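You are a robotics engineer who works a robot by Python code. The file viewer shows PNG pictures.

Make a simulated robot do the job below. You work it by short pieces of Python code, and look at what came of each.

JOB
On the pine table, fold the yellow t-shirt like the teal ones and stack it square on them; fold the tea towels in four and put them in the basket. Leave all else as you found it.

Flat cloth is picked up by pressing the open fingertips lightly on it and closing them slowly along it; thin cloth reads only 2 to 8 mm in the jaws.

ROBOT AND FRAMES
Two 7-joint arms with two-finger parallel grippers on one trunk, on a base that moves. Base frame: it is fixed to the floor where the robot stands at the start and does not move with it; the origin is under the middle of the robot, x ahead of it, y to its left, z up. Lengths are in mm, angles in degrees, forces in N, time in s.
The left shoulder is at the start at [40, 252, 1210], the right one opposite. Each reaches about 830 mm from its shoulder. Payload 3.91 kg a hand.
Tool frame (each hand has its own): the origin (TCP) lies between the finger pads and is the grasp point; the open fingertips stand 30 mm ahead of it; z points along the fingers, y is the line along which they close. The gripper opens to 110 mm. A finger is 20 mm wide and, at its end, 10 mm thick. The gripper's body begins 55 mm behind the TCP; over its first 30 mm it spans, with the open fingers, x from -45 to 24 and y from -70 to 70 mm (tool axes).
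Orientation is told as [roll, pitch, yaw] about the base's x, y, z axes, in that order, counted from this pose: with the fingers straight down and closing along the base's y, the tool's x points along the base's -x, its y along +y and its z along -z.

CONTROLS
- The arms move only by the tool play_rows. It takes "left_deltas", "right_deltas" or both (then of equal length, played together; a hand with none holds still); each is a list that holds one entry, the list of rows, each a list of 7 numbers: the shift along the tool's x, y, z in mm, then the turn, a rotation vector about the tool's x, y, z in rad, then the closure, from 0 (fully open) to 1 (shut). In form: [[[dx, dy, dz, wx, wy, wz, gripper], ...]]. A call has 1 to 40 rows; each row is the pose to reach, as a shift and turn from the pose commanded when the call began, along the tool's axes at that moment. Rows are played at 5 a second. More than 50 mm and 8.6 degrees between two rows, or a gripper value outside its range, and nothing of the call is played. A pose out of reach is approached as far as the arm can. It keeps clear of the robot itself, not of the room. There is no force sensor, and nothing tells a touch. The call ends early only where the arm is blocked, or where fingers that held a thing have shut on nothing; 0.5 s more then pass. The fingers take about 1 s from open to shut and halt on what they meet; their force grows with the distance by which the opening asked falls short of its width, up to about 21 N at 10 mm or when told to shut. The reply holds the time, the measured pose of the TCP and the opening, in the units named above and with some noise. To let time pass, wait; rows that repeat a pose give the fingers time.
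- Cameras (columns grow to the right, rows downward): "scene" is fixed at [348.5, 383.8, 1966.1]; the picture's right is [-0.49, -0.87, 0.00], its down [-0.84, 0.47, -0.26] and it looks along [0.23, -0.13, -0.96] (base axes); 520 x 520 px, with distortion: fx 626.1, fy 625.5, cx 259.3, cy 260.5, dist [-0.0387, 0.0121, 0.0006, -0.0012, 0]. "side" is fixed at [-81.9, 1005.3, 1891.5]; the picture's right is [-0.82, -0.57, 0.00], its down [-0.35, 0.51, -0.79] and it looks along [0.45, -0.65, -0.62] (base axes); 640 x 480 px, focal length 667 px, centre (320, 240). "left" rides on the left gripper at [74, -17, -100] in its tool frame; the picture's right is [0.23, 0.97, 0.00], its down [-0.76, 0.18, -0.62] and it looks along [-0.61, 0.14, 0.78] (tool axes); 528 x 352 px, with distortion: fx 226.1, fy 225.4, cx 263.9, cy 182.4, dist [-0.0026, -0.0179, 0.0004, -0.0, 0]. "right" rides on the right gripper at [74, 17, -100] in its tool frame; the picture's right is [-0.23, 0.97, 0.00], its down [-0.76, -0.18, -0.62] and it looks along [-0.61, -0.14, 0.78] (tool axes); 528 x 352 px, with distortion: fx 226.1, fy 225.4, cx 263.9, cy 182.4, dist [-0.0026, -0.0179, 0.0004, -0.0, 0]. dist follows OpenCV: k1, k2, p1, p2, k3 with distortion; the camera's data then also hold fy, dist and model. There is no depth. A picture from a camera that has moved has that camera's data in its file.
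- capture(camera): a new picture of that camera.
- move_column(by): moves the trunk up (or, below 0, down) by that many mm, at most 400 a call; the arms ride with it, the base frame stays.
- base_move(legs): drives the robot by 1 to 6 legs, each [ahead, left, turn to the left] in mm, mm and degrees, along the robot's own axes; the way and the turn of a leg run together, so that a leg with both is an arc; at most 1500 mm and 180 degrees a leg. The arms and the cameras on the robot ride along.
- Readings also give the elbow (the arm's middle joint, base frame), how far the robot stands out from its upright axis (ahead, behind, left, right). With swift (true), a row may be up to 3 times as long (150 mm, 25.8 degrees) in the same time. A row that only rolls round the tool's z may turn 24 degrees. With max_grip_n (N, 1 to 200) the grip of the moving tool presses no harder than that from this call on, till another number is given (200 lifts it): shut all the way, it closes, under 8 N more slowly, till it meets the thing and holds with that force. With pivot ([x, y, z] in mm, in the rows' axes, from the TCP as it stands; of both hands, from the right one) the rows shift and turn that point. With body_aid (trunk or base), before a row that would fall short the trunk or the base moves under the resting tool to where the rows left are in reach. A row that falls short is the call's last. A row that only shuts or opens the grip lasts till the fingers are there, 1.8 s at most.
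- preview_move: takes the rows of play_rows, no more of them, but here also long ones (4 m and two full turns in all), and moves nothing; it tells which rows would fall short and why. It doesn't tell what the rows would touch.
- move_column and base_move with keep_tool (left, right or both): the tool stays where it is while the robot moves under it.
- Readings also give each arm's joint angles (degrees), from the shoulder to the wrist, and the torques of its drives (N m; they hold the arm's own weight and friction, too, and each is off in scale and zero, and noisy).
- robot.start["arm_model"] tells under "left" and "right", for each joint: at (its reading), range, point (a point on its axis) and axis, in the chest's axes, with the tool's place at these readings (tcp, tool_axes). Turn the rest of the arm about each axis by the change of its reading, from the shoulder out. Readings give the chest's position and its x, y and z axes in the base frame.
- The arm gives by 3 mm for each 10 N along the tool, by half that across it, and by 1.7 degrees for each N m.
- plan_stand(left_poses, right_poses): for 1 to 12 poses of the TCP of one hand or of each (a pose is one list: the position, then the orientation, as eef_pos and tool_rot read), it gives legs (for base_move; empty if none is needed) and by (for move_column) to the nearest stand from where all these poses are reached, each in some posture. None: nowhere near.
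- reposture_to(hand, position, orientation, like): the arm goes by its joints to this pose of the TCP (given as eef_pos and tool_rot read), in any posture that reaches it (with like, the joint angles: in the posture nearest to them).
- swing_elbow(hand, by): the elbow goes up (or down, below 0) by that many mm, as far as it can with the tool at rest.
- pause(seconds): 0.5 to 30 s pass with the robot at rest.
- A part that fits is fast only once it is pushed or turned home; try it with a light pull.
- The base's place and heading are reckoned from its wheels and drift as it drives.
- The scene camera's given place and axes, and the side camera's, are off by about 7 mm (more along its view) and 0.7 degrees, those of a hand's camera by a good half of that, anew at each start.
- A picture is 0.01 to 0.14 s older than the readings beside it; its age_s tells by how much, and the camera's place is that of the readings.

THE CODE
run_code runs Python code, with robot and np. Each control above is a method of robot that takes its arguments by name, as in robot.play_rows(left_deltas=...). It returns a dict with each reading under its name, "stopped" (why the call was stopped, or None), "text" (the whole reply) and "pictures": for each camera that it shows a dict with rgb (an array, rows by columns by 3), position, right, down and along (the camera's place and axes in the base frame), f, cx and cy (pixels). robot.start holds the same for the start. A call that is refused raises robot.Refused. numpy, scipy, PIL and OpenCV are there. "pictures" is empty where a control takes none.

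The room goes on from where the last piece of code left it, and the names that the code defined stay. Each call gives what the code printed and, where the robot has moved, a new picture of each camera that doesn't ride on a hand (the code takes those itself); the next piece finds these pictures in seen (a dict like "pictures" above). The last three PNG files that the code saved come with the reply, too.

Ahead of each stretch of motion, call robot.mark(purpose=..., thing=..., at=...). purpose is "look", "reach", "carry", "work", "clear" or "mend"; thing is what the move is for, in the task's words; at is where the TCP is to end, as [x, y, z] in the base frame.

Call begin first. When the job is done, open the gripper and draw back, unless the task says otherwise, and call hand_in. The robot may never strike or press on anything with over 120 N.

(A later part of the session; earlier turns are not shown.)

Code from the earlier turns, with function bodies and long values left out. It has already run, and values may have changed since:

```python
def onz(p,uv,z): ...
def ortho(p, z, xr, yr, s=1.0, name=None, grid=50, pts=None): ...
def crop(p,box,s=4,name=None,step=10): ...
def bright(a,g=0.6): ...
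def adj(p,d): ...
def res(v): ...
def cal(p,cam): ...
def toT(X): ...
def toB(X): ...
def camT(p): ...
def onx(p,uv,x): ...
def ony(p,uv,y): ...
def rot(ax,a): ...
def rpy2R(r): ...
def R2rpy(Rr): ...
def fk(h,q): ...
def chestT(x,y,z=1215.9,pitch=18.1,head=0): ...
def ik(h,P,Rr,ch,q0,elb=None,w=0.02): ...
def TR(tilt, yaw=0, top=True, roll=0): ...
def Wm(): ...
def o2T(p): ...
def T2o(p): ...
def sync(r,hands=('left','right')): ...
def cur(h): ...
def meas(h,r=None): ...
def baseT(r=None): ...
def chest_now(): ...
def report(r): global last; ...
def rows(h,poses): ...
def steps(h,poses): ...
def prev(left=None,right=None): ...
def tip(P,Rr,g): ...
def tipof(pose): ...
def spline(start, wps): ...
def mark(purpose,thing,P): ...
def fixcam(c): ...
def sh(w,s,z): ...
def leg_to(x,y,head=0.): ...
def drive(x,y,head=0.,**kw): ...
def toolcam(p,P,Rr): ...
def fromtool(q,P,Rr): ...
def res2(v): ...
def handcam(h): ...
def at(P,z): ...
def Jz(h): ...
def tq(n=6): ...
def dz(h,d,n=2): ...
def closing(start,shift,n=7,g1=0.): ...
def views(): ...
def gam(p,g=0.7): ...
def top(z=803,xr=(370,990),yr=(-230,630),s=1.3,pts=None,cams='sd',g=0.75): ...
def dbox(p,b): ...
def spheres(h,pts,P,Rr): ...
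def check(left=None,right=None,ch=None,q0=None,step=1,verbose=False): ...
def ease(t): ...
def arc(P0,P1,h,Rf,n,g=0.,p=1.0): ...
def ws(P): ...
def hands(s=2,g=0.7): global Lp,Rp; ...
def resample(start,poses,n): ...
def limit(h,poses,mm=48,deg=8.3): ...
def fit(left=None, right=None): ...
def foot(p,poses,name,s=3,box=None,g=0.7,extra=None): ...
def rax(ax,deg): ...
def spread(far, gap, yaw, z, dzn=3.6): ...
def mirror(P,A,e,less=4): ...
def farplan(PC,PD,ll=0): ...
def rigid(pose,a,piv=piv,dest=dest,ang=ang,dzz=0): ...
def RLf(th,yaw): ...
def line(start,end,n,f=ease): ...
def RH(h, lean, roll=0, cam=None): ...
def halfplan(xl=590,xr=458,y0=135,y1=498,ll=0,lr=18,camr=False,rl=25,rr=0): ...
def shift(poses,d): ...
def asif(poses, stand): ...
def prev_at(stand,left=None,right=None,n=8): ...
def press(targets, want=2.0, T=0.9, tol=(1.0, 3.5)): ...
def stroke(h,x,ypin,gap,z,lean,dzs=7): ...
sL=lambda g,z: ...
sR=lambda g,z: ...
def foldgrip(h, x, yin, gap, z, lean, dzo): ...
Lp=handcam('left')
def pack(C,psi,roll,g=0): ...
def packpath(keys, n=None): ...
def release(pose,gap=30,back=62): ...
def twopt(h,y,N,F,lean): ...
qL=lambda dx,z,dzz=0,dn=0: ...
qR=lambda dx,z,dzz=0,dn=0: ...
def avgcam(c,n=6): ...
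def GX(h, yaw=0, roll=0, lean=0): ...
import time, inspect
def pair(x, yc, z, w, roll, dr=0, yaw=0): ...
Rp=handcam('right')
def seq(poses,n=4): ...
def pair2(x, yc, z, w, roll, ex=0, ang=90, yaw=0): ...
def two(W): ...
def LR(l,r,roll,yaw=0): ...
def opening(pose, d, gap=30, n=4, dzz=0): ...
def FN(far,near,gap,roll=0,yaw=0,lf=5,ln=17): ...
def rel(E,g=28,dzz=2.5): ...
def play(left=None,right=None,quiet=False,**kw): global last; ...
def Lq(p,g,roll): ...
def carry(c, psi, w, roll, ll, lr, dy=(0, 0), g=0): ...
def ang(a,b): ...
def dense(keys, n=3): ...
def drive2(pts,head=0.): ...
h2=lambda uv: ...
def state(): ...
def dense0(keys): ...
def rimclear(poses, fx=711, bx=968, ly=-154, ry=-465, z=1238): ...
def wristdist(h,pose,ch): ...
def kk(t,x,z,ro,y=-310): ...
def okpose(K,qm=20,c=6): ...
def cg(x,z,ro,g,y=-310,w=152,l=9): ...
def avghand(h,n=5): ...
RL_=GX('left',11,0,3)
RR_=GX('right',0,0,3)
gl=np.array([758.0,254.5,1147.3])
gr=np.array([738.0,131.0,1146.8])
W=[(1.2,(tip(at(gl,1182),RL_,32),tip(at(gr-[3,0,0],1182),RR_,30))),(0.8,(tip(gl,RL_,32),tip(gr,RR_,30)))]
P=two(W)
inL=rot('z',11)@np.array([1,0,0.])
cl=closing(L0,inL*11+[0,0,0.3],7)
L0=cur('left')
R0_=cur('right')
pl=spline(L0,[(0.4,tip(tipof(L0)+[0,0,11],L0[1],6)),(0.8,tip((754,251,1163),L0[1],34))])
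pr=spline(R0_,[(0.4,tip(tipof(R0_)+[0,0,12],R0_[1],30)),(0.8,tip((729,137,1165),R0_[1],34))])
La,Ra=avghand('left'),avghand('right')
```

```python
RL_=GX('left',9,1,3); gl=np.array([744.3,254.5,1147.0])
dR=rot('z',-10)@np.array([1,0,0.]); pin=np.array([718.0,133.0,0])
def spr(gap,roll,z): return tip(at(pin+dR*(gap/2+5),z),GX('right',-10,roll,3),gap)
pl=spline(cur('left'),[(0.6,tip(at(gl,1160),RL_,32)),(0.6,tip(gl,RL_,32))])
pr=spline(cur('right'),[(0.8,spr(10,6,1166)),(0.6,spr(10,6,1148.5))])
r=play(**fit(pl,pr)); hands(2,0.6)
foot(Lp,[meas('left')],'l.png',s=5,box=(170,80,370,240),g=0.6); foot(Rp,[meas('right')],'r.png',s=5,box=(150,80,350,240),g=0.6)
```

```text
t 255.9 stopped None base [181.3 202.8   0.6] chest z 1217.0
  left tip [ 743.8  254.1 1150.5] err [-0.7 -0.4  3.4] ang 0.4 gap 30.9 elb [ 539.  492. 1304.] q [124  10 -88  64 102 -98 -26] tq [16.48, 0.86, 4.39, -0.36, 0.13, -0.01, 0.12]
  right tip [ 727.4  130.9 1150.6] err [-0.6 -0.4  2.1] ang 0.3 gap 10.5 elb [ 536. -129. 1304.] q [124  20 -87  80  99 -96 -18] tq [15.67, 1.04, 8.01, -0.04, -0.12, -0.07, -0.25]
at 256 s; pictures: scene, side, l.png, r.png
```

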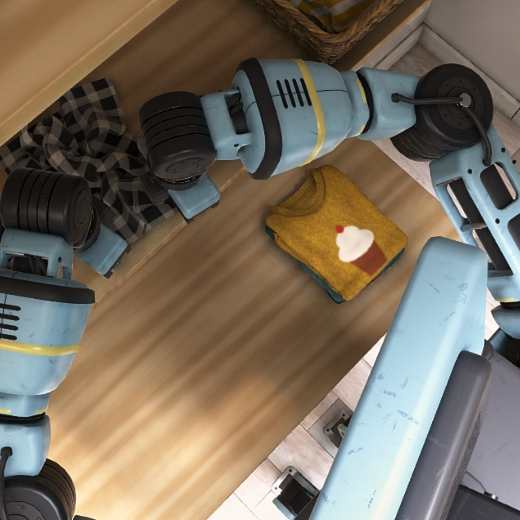

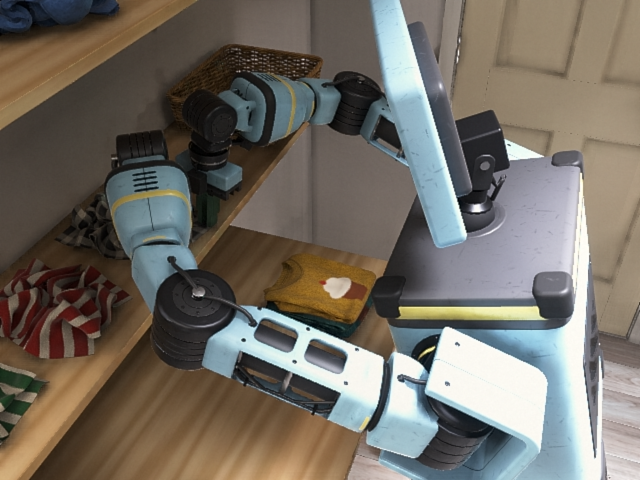

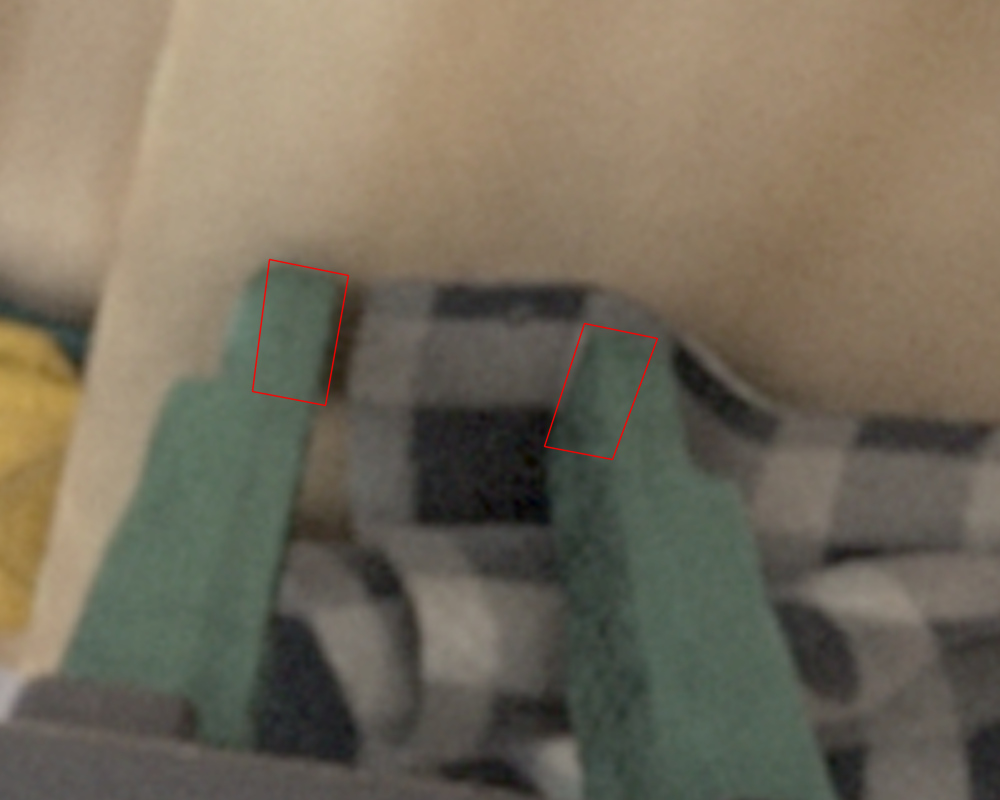

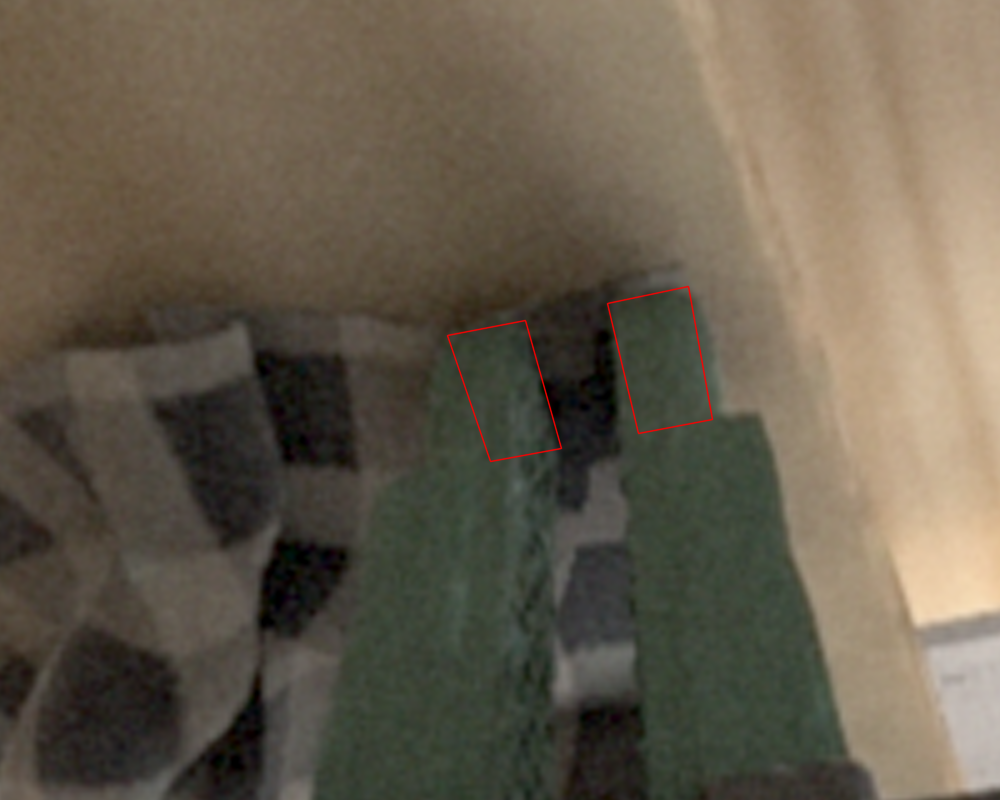

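```python
cl=closing(cur('left'),rot('z',9)@np.array([12,0,0.5]),7)
pr=line(cur('right'),spr(44,1.0,1147.4),7,f=lambda t:t)
r=play(left=cl+[cl[-1]],right=pr); hands(2,0.6)
crop(gam(Lp,0.6),(170,80,370,240),5,'l.png'); crop(gam(Rp,0.6),(130,80,350,240),5,'r.png')
```

```text
t 257.7 stopped None base [181.2 202.8   0.6] chest z 1216.9
  left tip [ 754.6  255.9 1150.5] err [-1.6 -0.6  3. ] ang 0.3 gap 2.4 elb [ 540.  482. 1302.] q [124   9 -88  60 102 -99 -30] tq [16.65, 1.15, 4.17, -1.19, -0.39, 0.13, 0.08]
  right tip [ 743.   127.8 1149.1] err [-1.5 -0.4  1.7] ang 0.3 gap 43.9 elb [ 543. -110. 1298.] q [123  17 -87  69 102 -99 -25] tq [17.0, 0.69, 7.36, 0.04, -0.21, 0.03, -0.29]
at 258 s; pictures: scene, side, l.png, r.png
```

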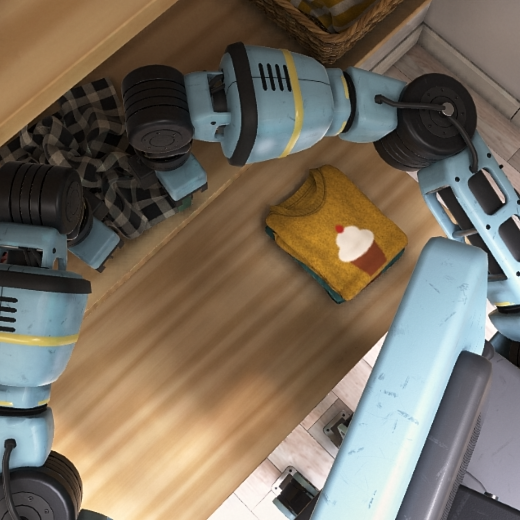

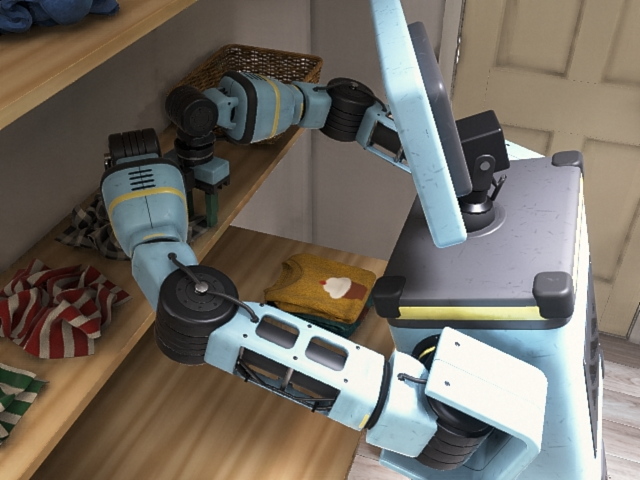

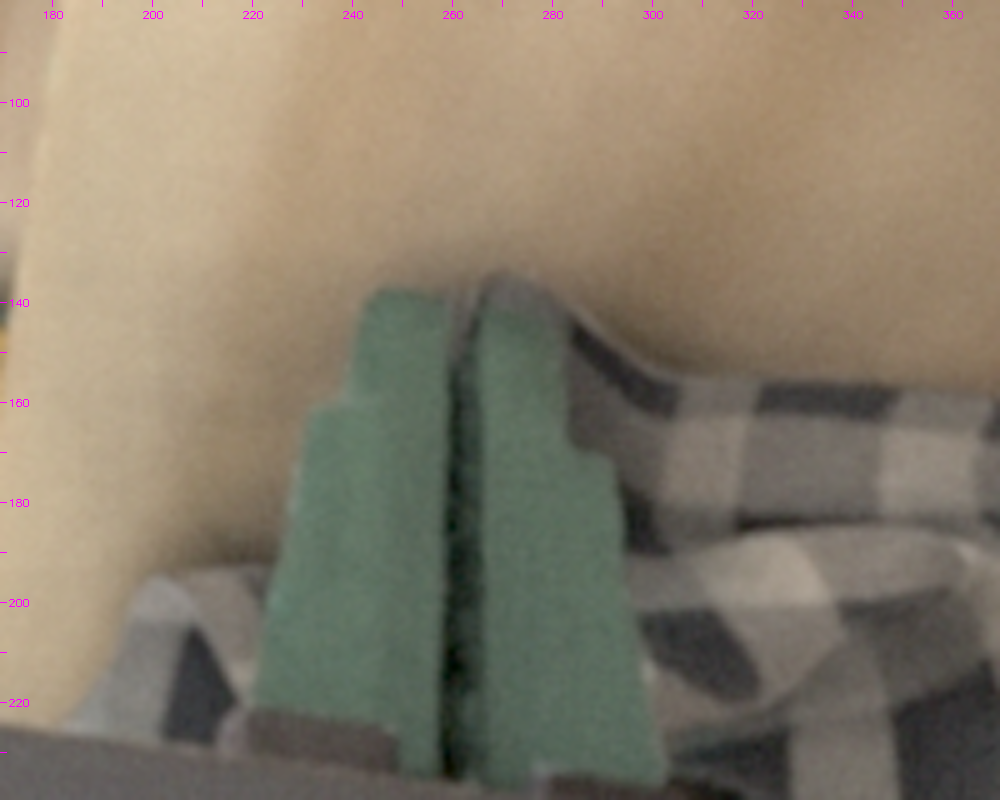

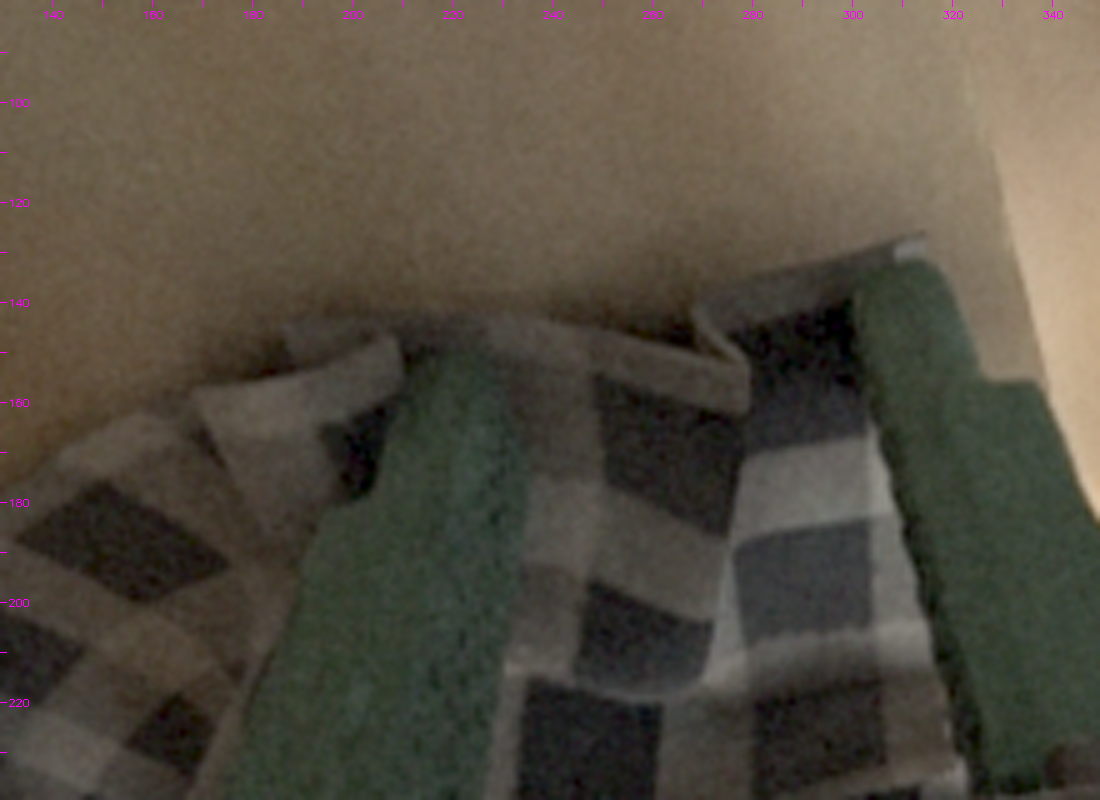

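```python
for nm,uv,z in [('corner',(314.5,126),1152),('edge',(318,205),1152),('step base',(268.5,142),1152),('step top',(279.5,157),1163),('step top2',(274,200),1163)]:
    print(nm,onz(Rp,uv,z).round(1))
```

```text
corner [ 709.2  118.  1152. ]
edge [ 723.3  183.9 1152. ]
step base [ 737.3  117.6 1152. ]
step top [ 732.9  123.  1163. ]
step top2 [ 748.6  154.9 1163. ]
at 258 s; pictures: none, as the robot has not moved
```

```python
R0_=cur('right'); Rr=GX('right',-12,3,3); gr=np.array([721.3,130.5,1147.2])
pr=spline(R0_,[(0.4,tip(at(tipof(R0_),1164),R0_[1],43)),(0.6,tip(at(gr-[2,0,0],1165),Rr,24)),(0.6,tip(gr,Rr,24))])
mark('reach','tea towel (black check)',gr+[0,0,30]); r=play(**fit(right=pr)); Rp=handcam('right'); foot(Rp,[meas('right')],'r.png',s=5,box=(150,80,350,240),g=0.6)
```

```text
t 259.5 stopped None base [181.3 202.8   0.6] chest z 1217.1
  left tip [ 754.9  255.9 1150.5] err [-1.3 -0.6  3. ] ang 0.3 gap 2.4 elb [ 540.  482. 1302.] q [124   9 -88  60 102 -99 -30] tq [16.65, 1.2, 4.02, -0.73, -0.21, 0.11, 0.12]
  right tip [ 720.6  130.  1149.5] err [-0.7 -0.5  2.3] ang 0.2 gap 24.1 elb [ 538. -128. 1302.] q [124  20 -87  78 102 -97 -17] tq [16.59, 0.75, 7.98, -0.4, -0.07, -0.08, -0.28]
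at 260 s; pictures: scene, side, r.png
```

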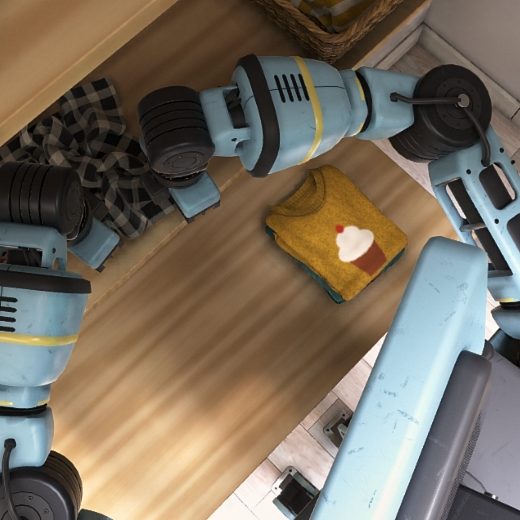

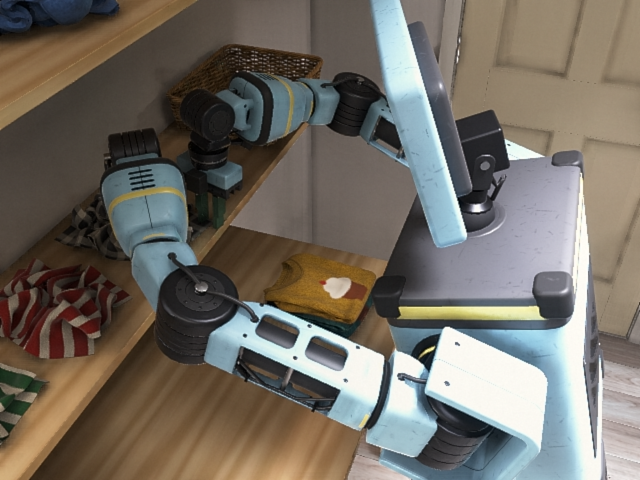

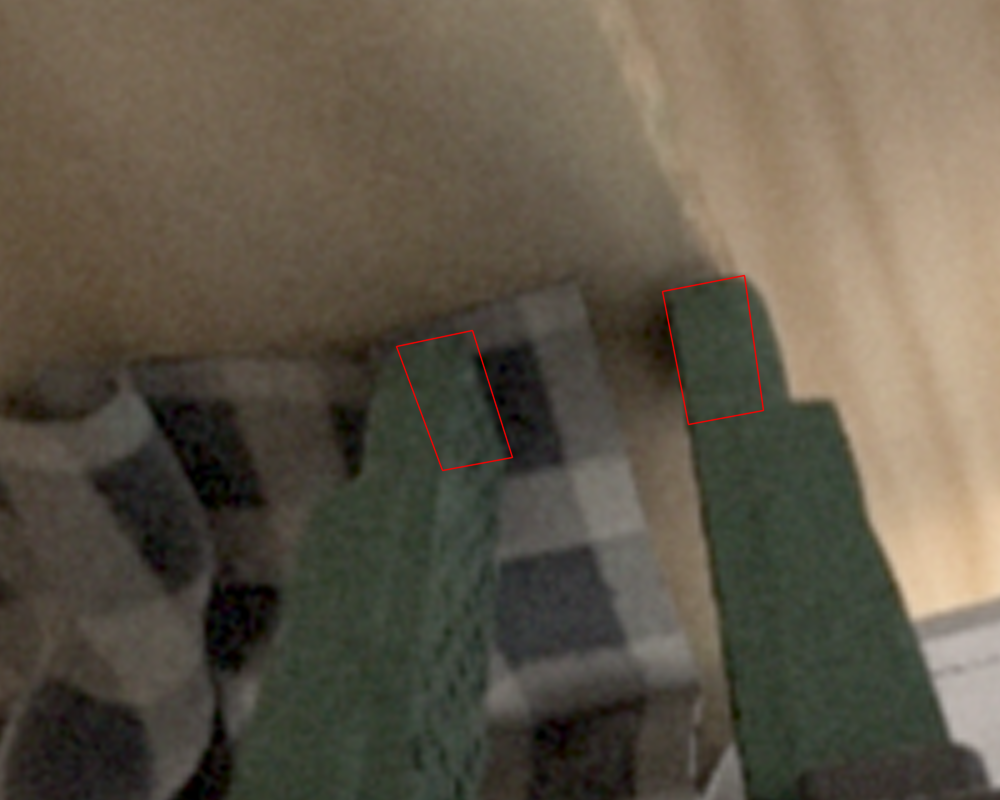

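```python
print(onz(Rp,(265.4,136),1152).round(1),onz(Rp,(279,185),1152).round(1))
R0_=cur('right'); Rr=GX('right',-12,3,3); gr=np.array([733.0,129.0,1147.4])
pr=[tip(at(tipof(R0_),1158),Rr,24),tip((727,130,1165),Rr,27),tip(at(gr,1164),Rr,30),tip(at(gr,1154),Rr,30),tip(gr,Rr,30)]
r=play(right=pr); Rp=handcam('right'); foot(Rp,[meas('right')],'r.png',s=5,box=(150,80,350,240),g=0.6)
```

```text
[ 714.6  115.5 1152. ] [ 722.1  155.3 1152. ]
t 260.9 stopped None base [181.3 202.8   0.6] chest z 1217.1
  left tip [ 754.9  256.  1150.5] err [-1.2 -0.5  3. ] ang 0.3 gap 2.4 elb [ 540.  482. 1302.] q [124   9 -88  60 102 -99 -30] tq [16.73, 1.34, 4.06, -0.72, -0.28, 0.07, 0.13]
  right tip [ 732.5  128.5 1149.2] err [-0.6 -0.6  1.8] ang 0.3 gap 30.3 elb [ 540. -123. 1300.] q [123  19 -87  75 100 -98 -20] tq [16.44, 0.95, 7.88, -0.75, -0.23, -0.23, -0.35]
at 261 s; pictures: scene, side, r.png
```

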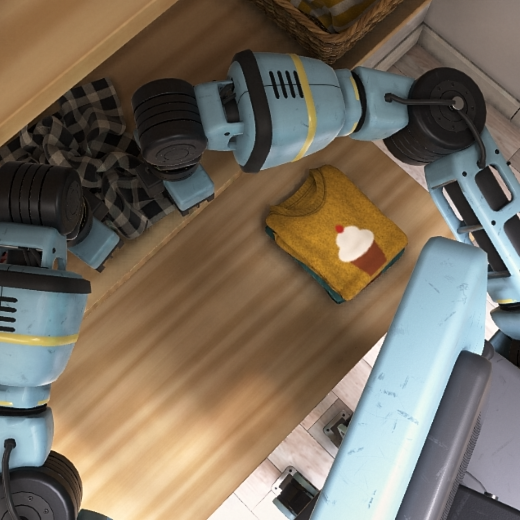

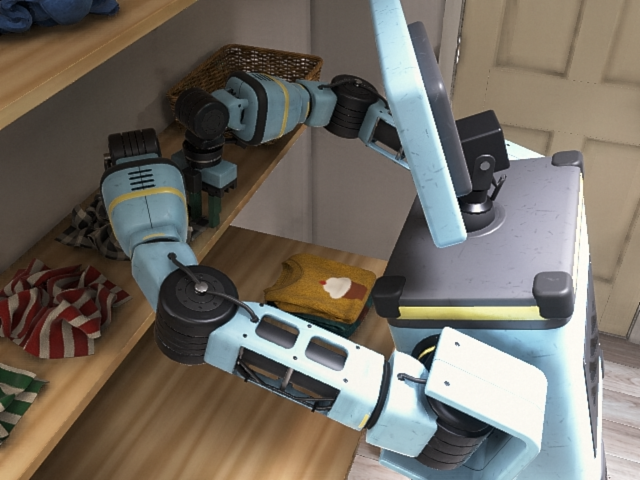

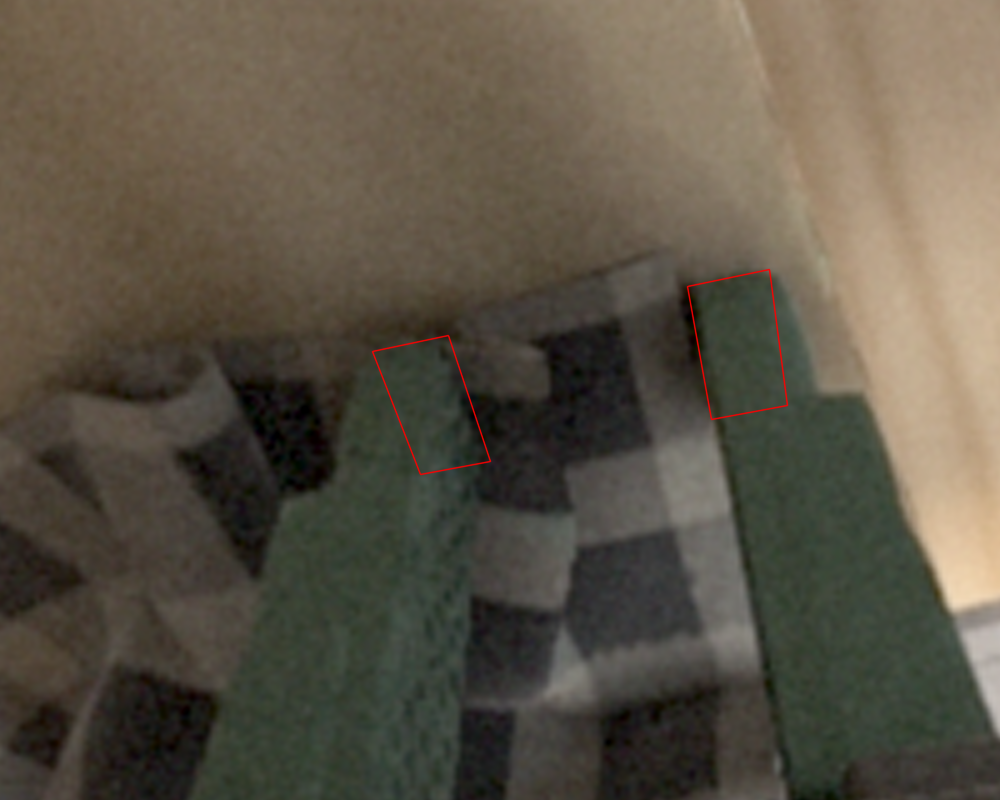

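```python
cr=closing(cur('right'),rot('z',-12)@np.array([11,0,0.0]),7)
r=play(right=cr+[cr[-1]])
if meas('right')[2]>1.2:
    W=[(1.0,pair2(728,196,1215,180,5,12)),(1.2,pair2(660,205,1275,238,12,18))]
    P=two(W); o=check(**P); mark('carry','tea towel (black check)',[655,205,1310]); r=play(**P)
hands(2,0.7)
```

```text
t 262.5 stopped None base [181.3 202.8   0.6] chest z 1216.7
  left tip [ 755.   256.  1150.5] err [-1.2 -0.5  3. ] ang 0.4 gap 2.4 elb [ 540.  482. 1302.] q [124   9 -88  60 102 -99 -30] tq [16.85, 1.13, 4.12, -0.93, -0.17, -0.05, 0.13]
  right tip [ 743.1  125.9 1149.1] err [-0.7 -0.8  1.7] ang 0.2 gap 4.1 elb [ 540. -117. 1302.] q [124  18 -88  72 101 -97 -22] tq [16.03, 0.56, 7.38, -0.72, -0.25, -0.16, -0.35]
left ikerr 0.0 {'shelf': (75, 'body', 0), 'upper': (35, 'wrist', 7), 'wall': (147, 'body', 0), 'table': (383, 'upper', 0), 'basket': (358, 'body', 0)} qmin [ 124.    9.  -88.   60.  102. -108.  -36.] qmax [139.  25. -81.  85. 107. -99. -26.]
right ikerr 0.0 {'shelf': (72, 'body', 0), 'upper': (48, 'wrist', 7), 'wall': (162, 'body', 0), 'table': (381, 'upper', 0), 'basket': (103, 'fore', 0)} qmin [ 124.   18.  -88.   72.  101. -107.  -34.] qmax [137.  27. -81.  89. 106. -98. -23.]
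arm-arm (33, 'body', 'body', 0)
t 265.2 stopped None base [181.3 202.8   0.6] chest z 1217.0
  left tip [ 660.1  323.5 1293.2] err [ 0.2 -0.5  0.3] ang 0.3 gap 2.4 elb [ 470.  572. 1398.] q [ 144   25  -89   85  112 -103  -28] tq [14.83, -0.55, 5.77, -3.37, -0.29, 0.07, 0.07]
  right tip [ 659.7   85.7 1275. ] err [-0.2 -0.3  0.1] ang 0.3 gap 4.1 elb [ 488. -172. 1378.] q [ 140   28  -85   90  108 -104  -24] tq [13.97, -0.69, 7.97, -2.45, -0.18, -0.12, -0.36]
at 266 s; pictures: scene, side, l.png, r.png
```

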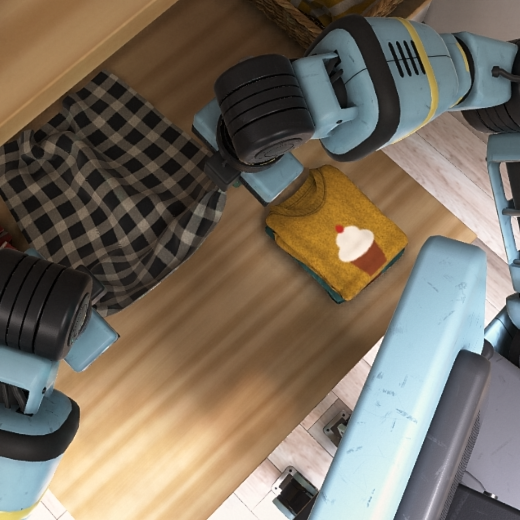

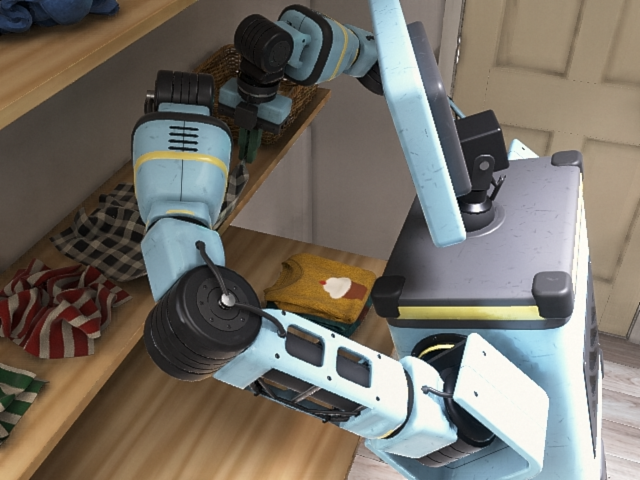

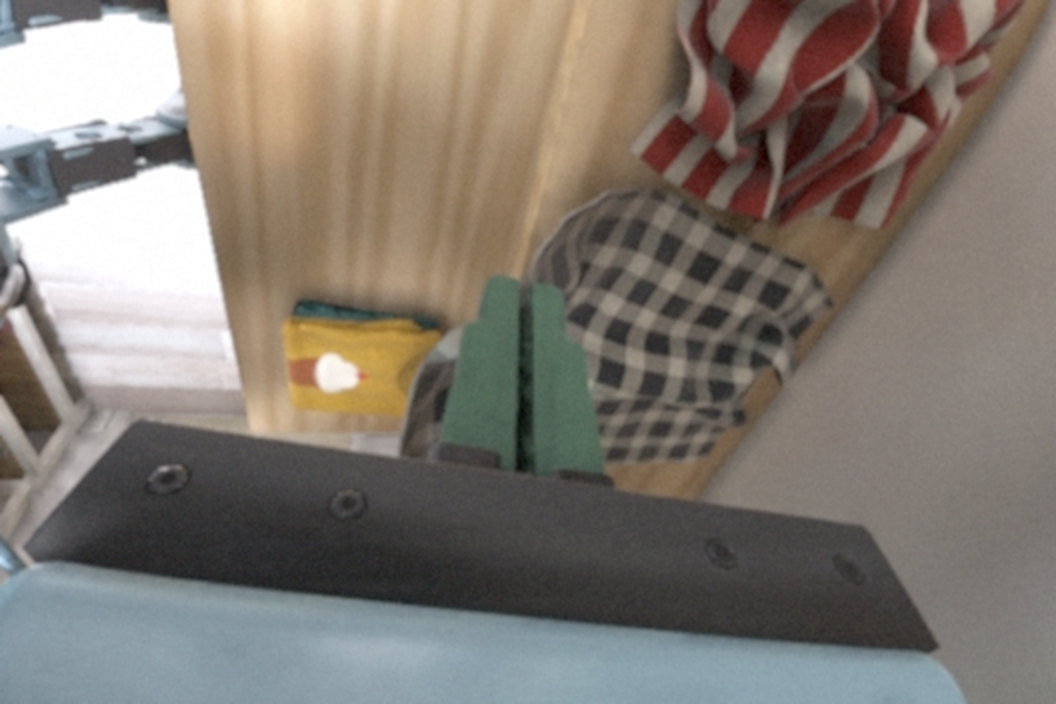

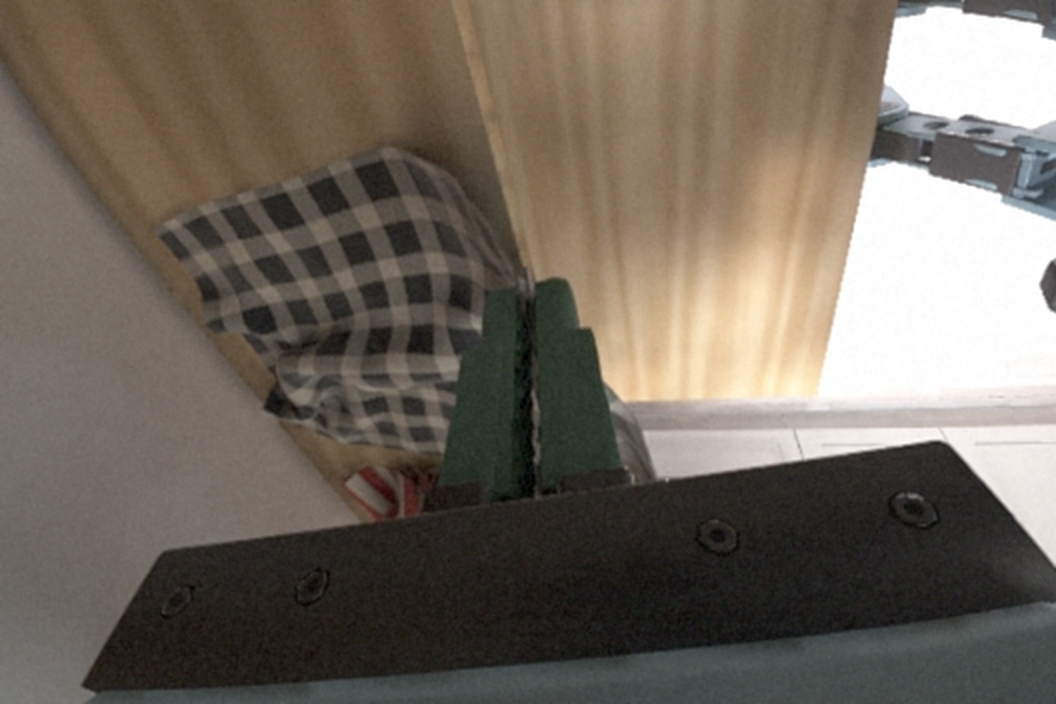

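```python
S=avgcam('scene'); ortho(gam(S,0.55),1153,(660,970),(0,380),3.2,'o.png',grid=20)
ortho(gam(avghand('right'),0.55),1153,(660,990),(0,380),3.2,'r.png',grid=20)
```

```text
at 267 s; pictures: o.png, r.png
```

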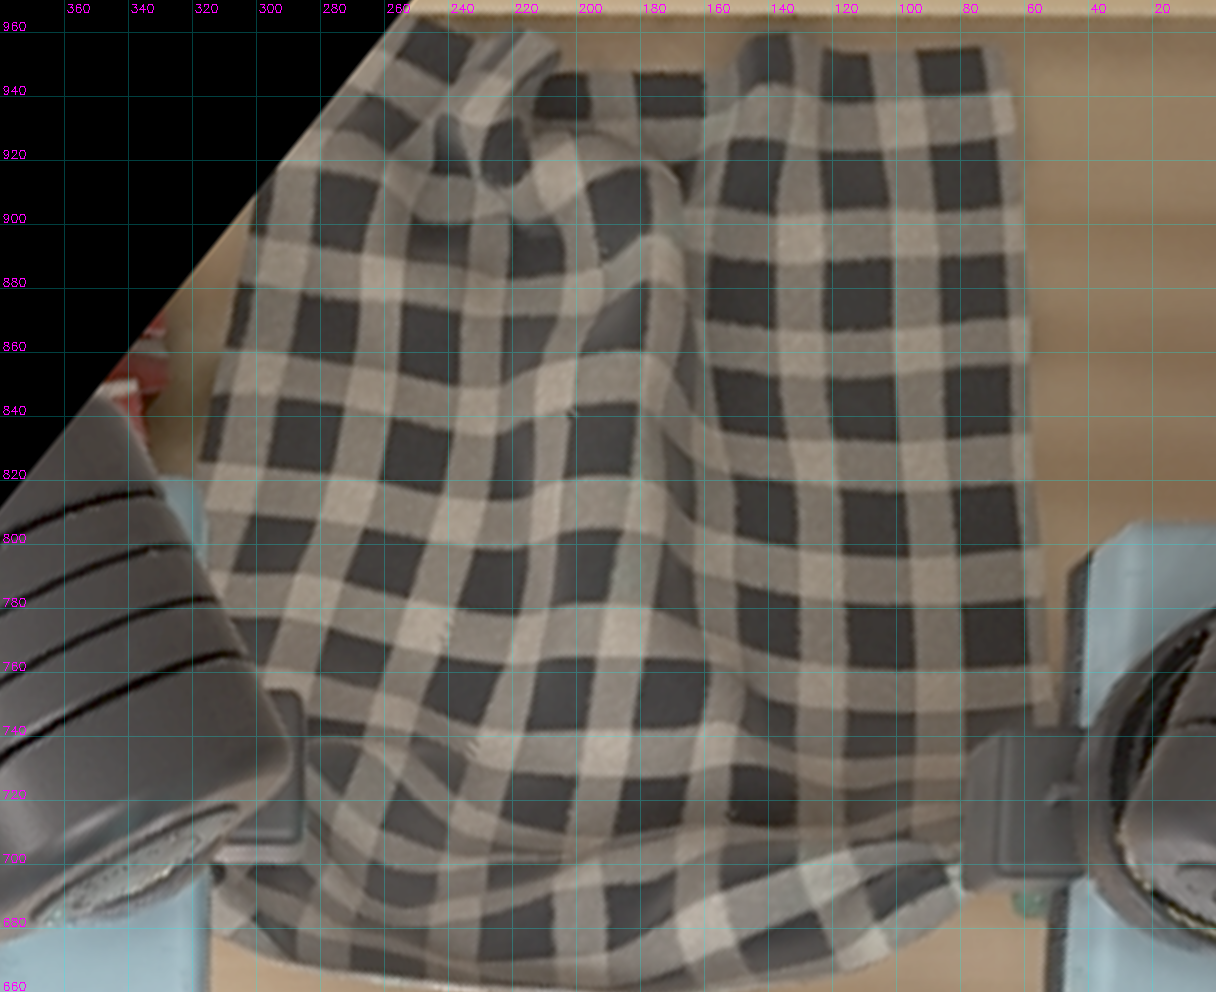

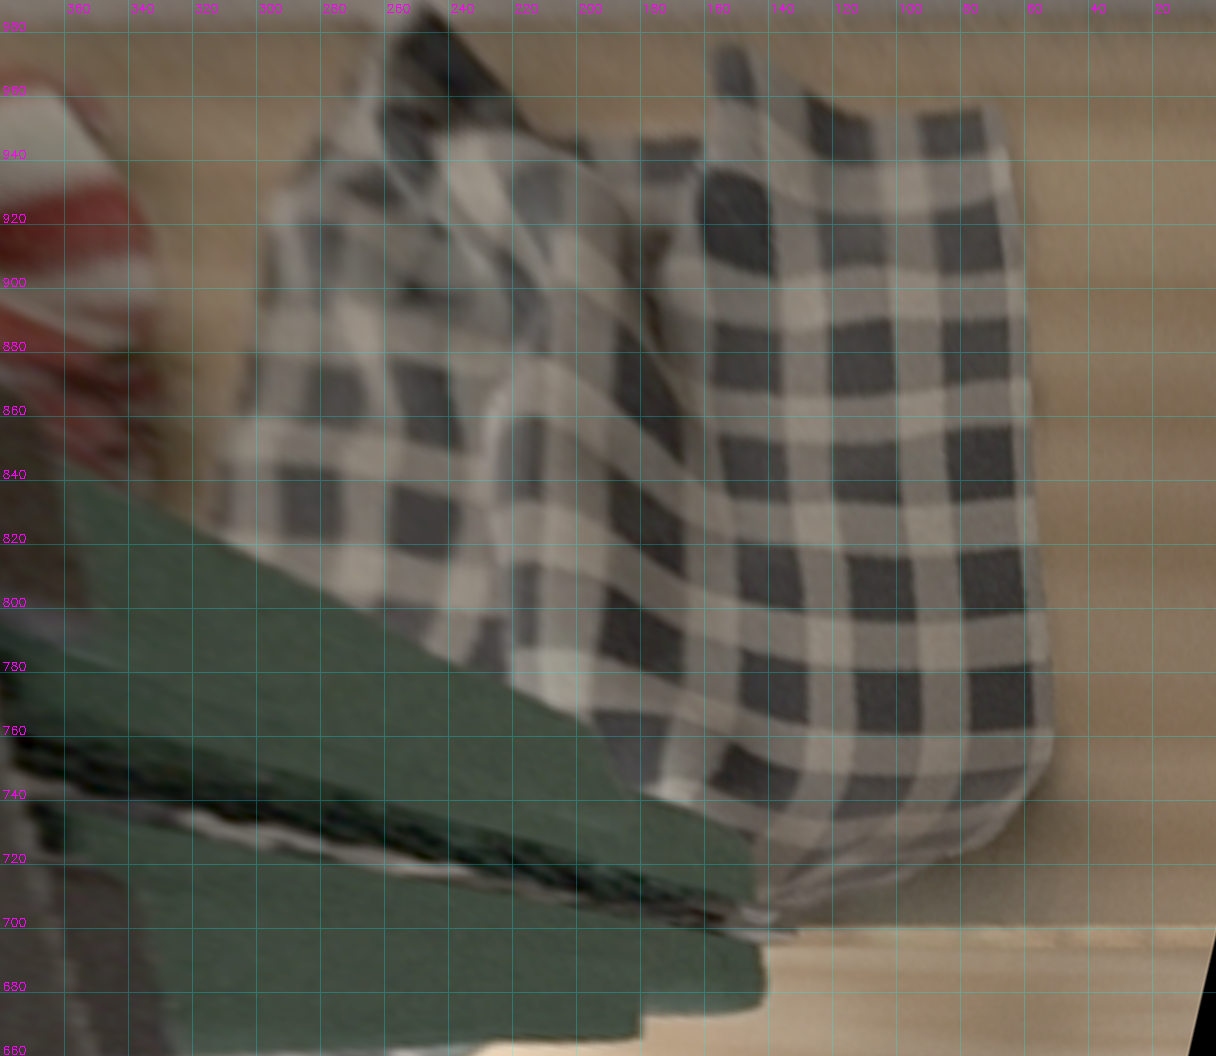

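```python
W=[(1.4,pair2(545,192,1318,266,10,22))]
P=two(W); o=check(**P); mark('carry','tea towel (black check)',[440,192,1360]); r=play(**P,quiet=True)
r=drive2([(80,203)]); hands(2,0.75)
```

```text
left ikerr 0.0 {'shelf': (224, 'body', 0), 'upper': (50, 'wrist', 0), 'wall': (270, 'body', 0), 'table': (385, 'upper', 0), 'basket': (456, 'body', 0)} qmin [ 145.   25.  -89.   86.  112. -108.  -27.] qmax [ 153.   29.  -83.   97.  125. -103.  -15.]
right ikerr 0.0 {'shelf': (207, 'body', 0), 'upper': (60, 'wrist', 0), 'wall': (270, 'body', 0), 'table': (383, 'upper', 6), 'basket': (188, 'fore', 0)} qmin [ 141.   28.  -85.   91.  109. -110.  -23.] qmax [ 149.   35.  -79.  104.  123. -104.  -12.]
arm-arm (130, 'wrist', 'wrist', 0)
[[-101.3    0.7   -0.6]]
t 270.3 stopped None base [ 82.1 203.5   0.3] chest z 1216.8
  left tip [ 442.4  320.3 1339.4] err [0. 0. 0.] ang 0.0 gap 2.4 elb [ 329.  593. 1429.] q [ 153   29  -83   97  125 -108  -15] tq [11.77, 0.0, 4.57, -4.39, -0.21, -0.42, 0.07]
  right tip [ 440.7   54.8 1317.5] err [0. 0. 0.] ang 0.0 gap 4.1 elb [ 327. -218. 1412.] q [ 152   36  -83  104  124 -107  -14] tq [10.32, -0.64, 6.73, -3.58, -0.23, -0.57, -0.32]
at 272 s; pictures: scene, side, l.png, r.png
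```

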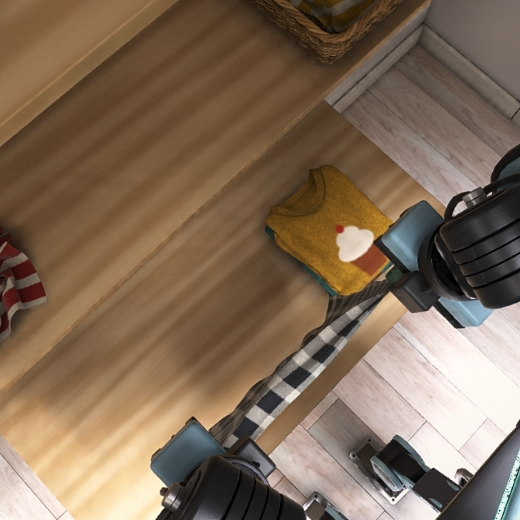

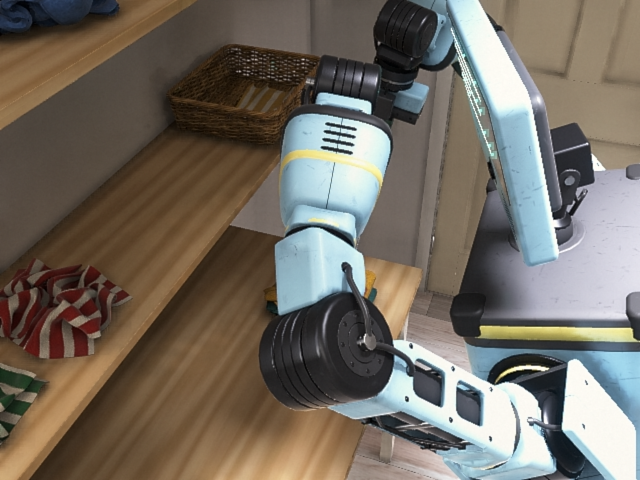

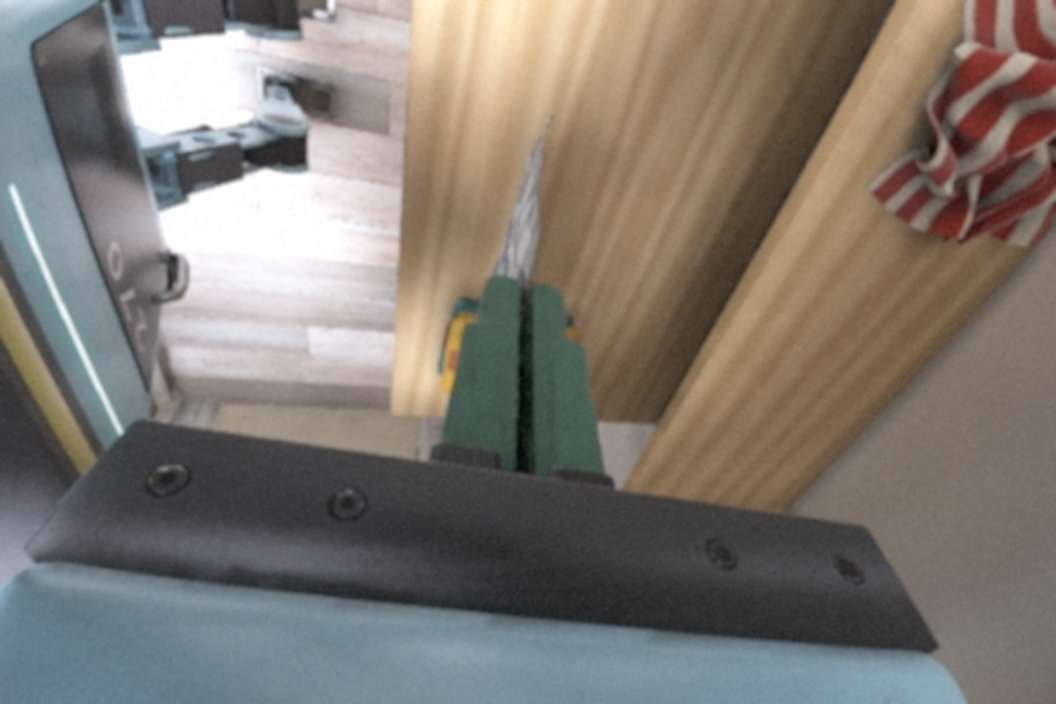

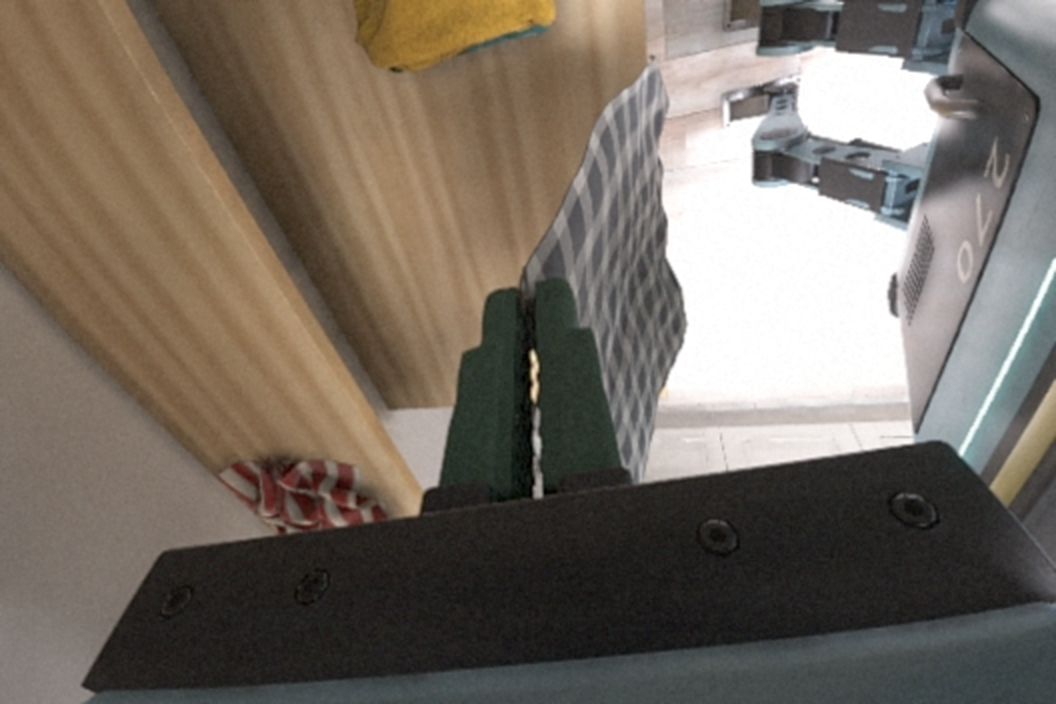

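```python
time.sleep(2.0); hands(2,0.75)
crop(gam(Lp,0.75),(185,15,305,245),4,'l.png'); crop(gam(Rp,0.75),(235,0,355,245),4,'r.png')
```

```text
at 274 s; pictures: l.png, r.png
```

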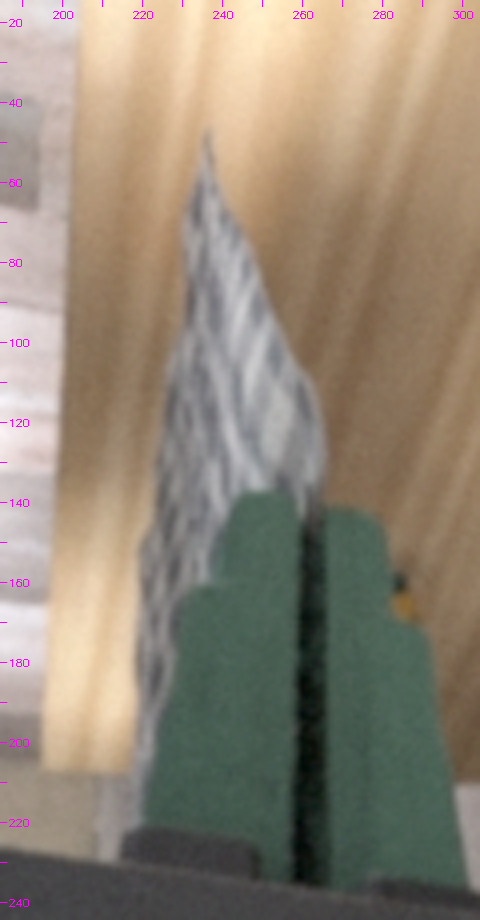

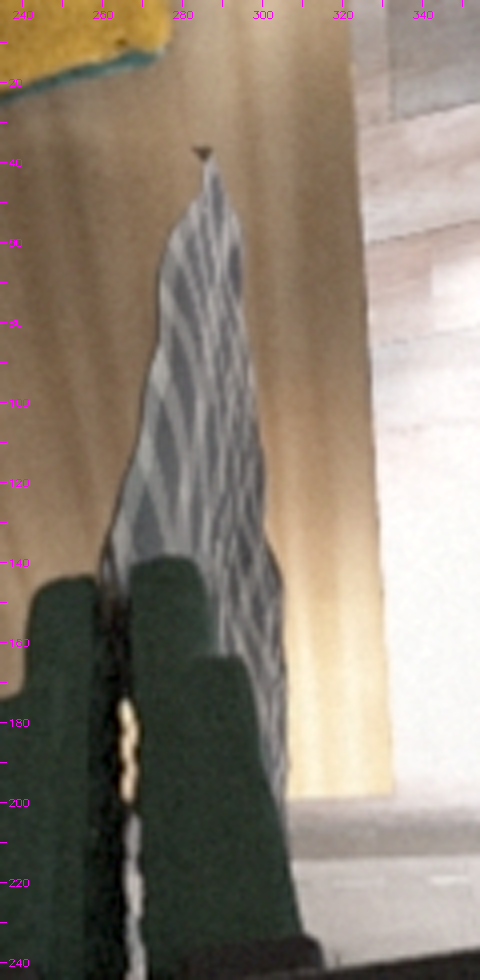

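```python
for z in (935,950,965): print(z,onz(Lp,(236.5,46),z).round(),onz(Rp,(284,36),z).round())
S=avgcam('scene'); ortho(gam(S,0.7),1325,(380,520),(20,350),3.5,'o.png',grid=20)
```

```text
935 [457. 317. 935.] [463.  35. 935.]
950 [456. 319. 950.] [461.  33. 950.]
965 [454. 321. 965.] [460.  31. 965.]
at 274 s; pictures: o.png
```

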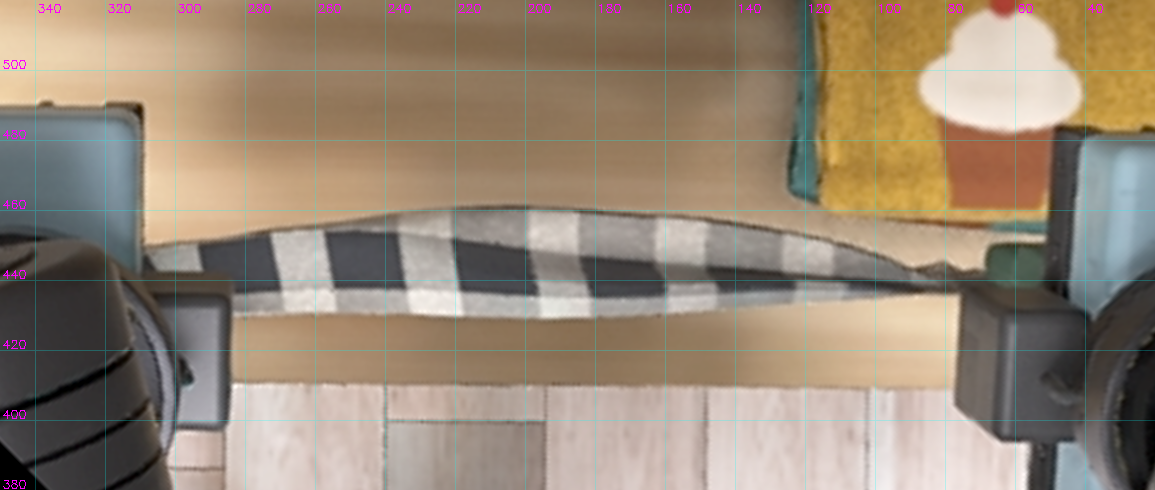

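```python
W=[(1.4,pair2(402,245,1208,268,8,29)),(0.6,pair2(440,245,1160,268,10,29)),(2.0,pair2(627,245,982,268,28,29))]
P=two(W); o=check(**P); rr=robot.preview_move(**{h+'_deltas':rows(h,P[h]) for h in P})['text']; print(rr)
if 'every row' in rr:
    mark('work','tea towel (black check)',[613,245,1022]); r=play(**P); hands(2,0.8)
    S=avgcam('scene'); ortho(gam(S,0.8),802,(370,700),(50,440),3,'o.png',grid=20)
```

```text
left ikerr 0.0 {'shelf': (48, 'body', 19), 'upper': (219, 'body', 0), 'wall': (331, 'body', 19), 'table': (253, 'body', 19), 'basket': (487, 'body', 19)} qmin [ 120.   30. -105.   99.   68. -108.  -15.] qmax [153.  46. -83. 124. 126. -71.  -9.]
right ikerr 0.0 {'shelf': (52, 'body', 19), 'upper': (231, 'body', 0), 'wall': (331, 'body', 19), 'table': (224, 'body', 19), 'basket': (191, 'fore', 19)} qmin [ 120.   26. -111.  105.   67. -107.  -13.] qmax [151.  36. -83. 122. 125. -68.   2.]
arm-arm (157, 'wrist', 'wrist', 0)
every row is in reach
t 278.5 stopped None base [ 81.9 203.5   0.3] chest z 1217.2
  left tip [ 625.4  378.8 1010.5] err [-1.6 -0.1 -0.5] ang 0.2 gap 2.4 elb [ 384.  650. 1256.] q [ 119   40 -105  111   68  -71  -14] tq [16.17, -0.48, 7.13, -1.24, -0.66, -0.16, 0.14]
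  right tip [626.3 112.  982.1] err [-0.7  0.9  0.1] ang 0.3 gap 4.1 elb [ 427. -168. 1267.] q [ 120   26 -111  106   68  -68   -3] tq [16.08, 0.77, 8.85, -0.85, -0.55, -0.47, -0.35]
at 279 s; pictures: scene, side, l.png, r.png, o.png
```

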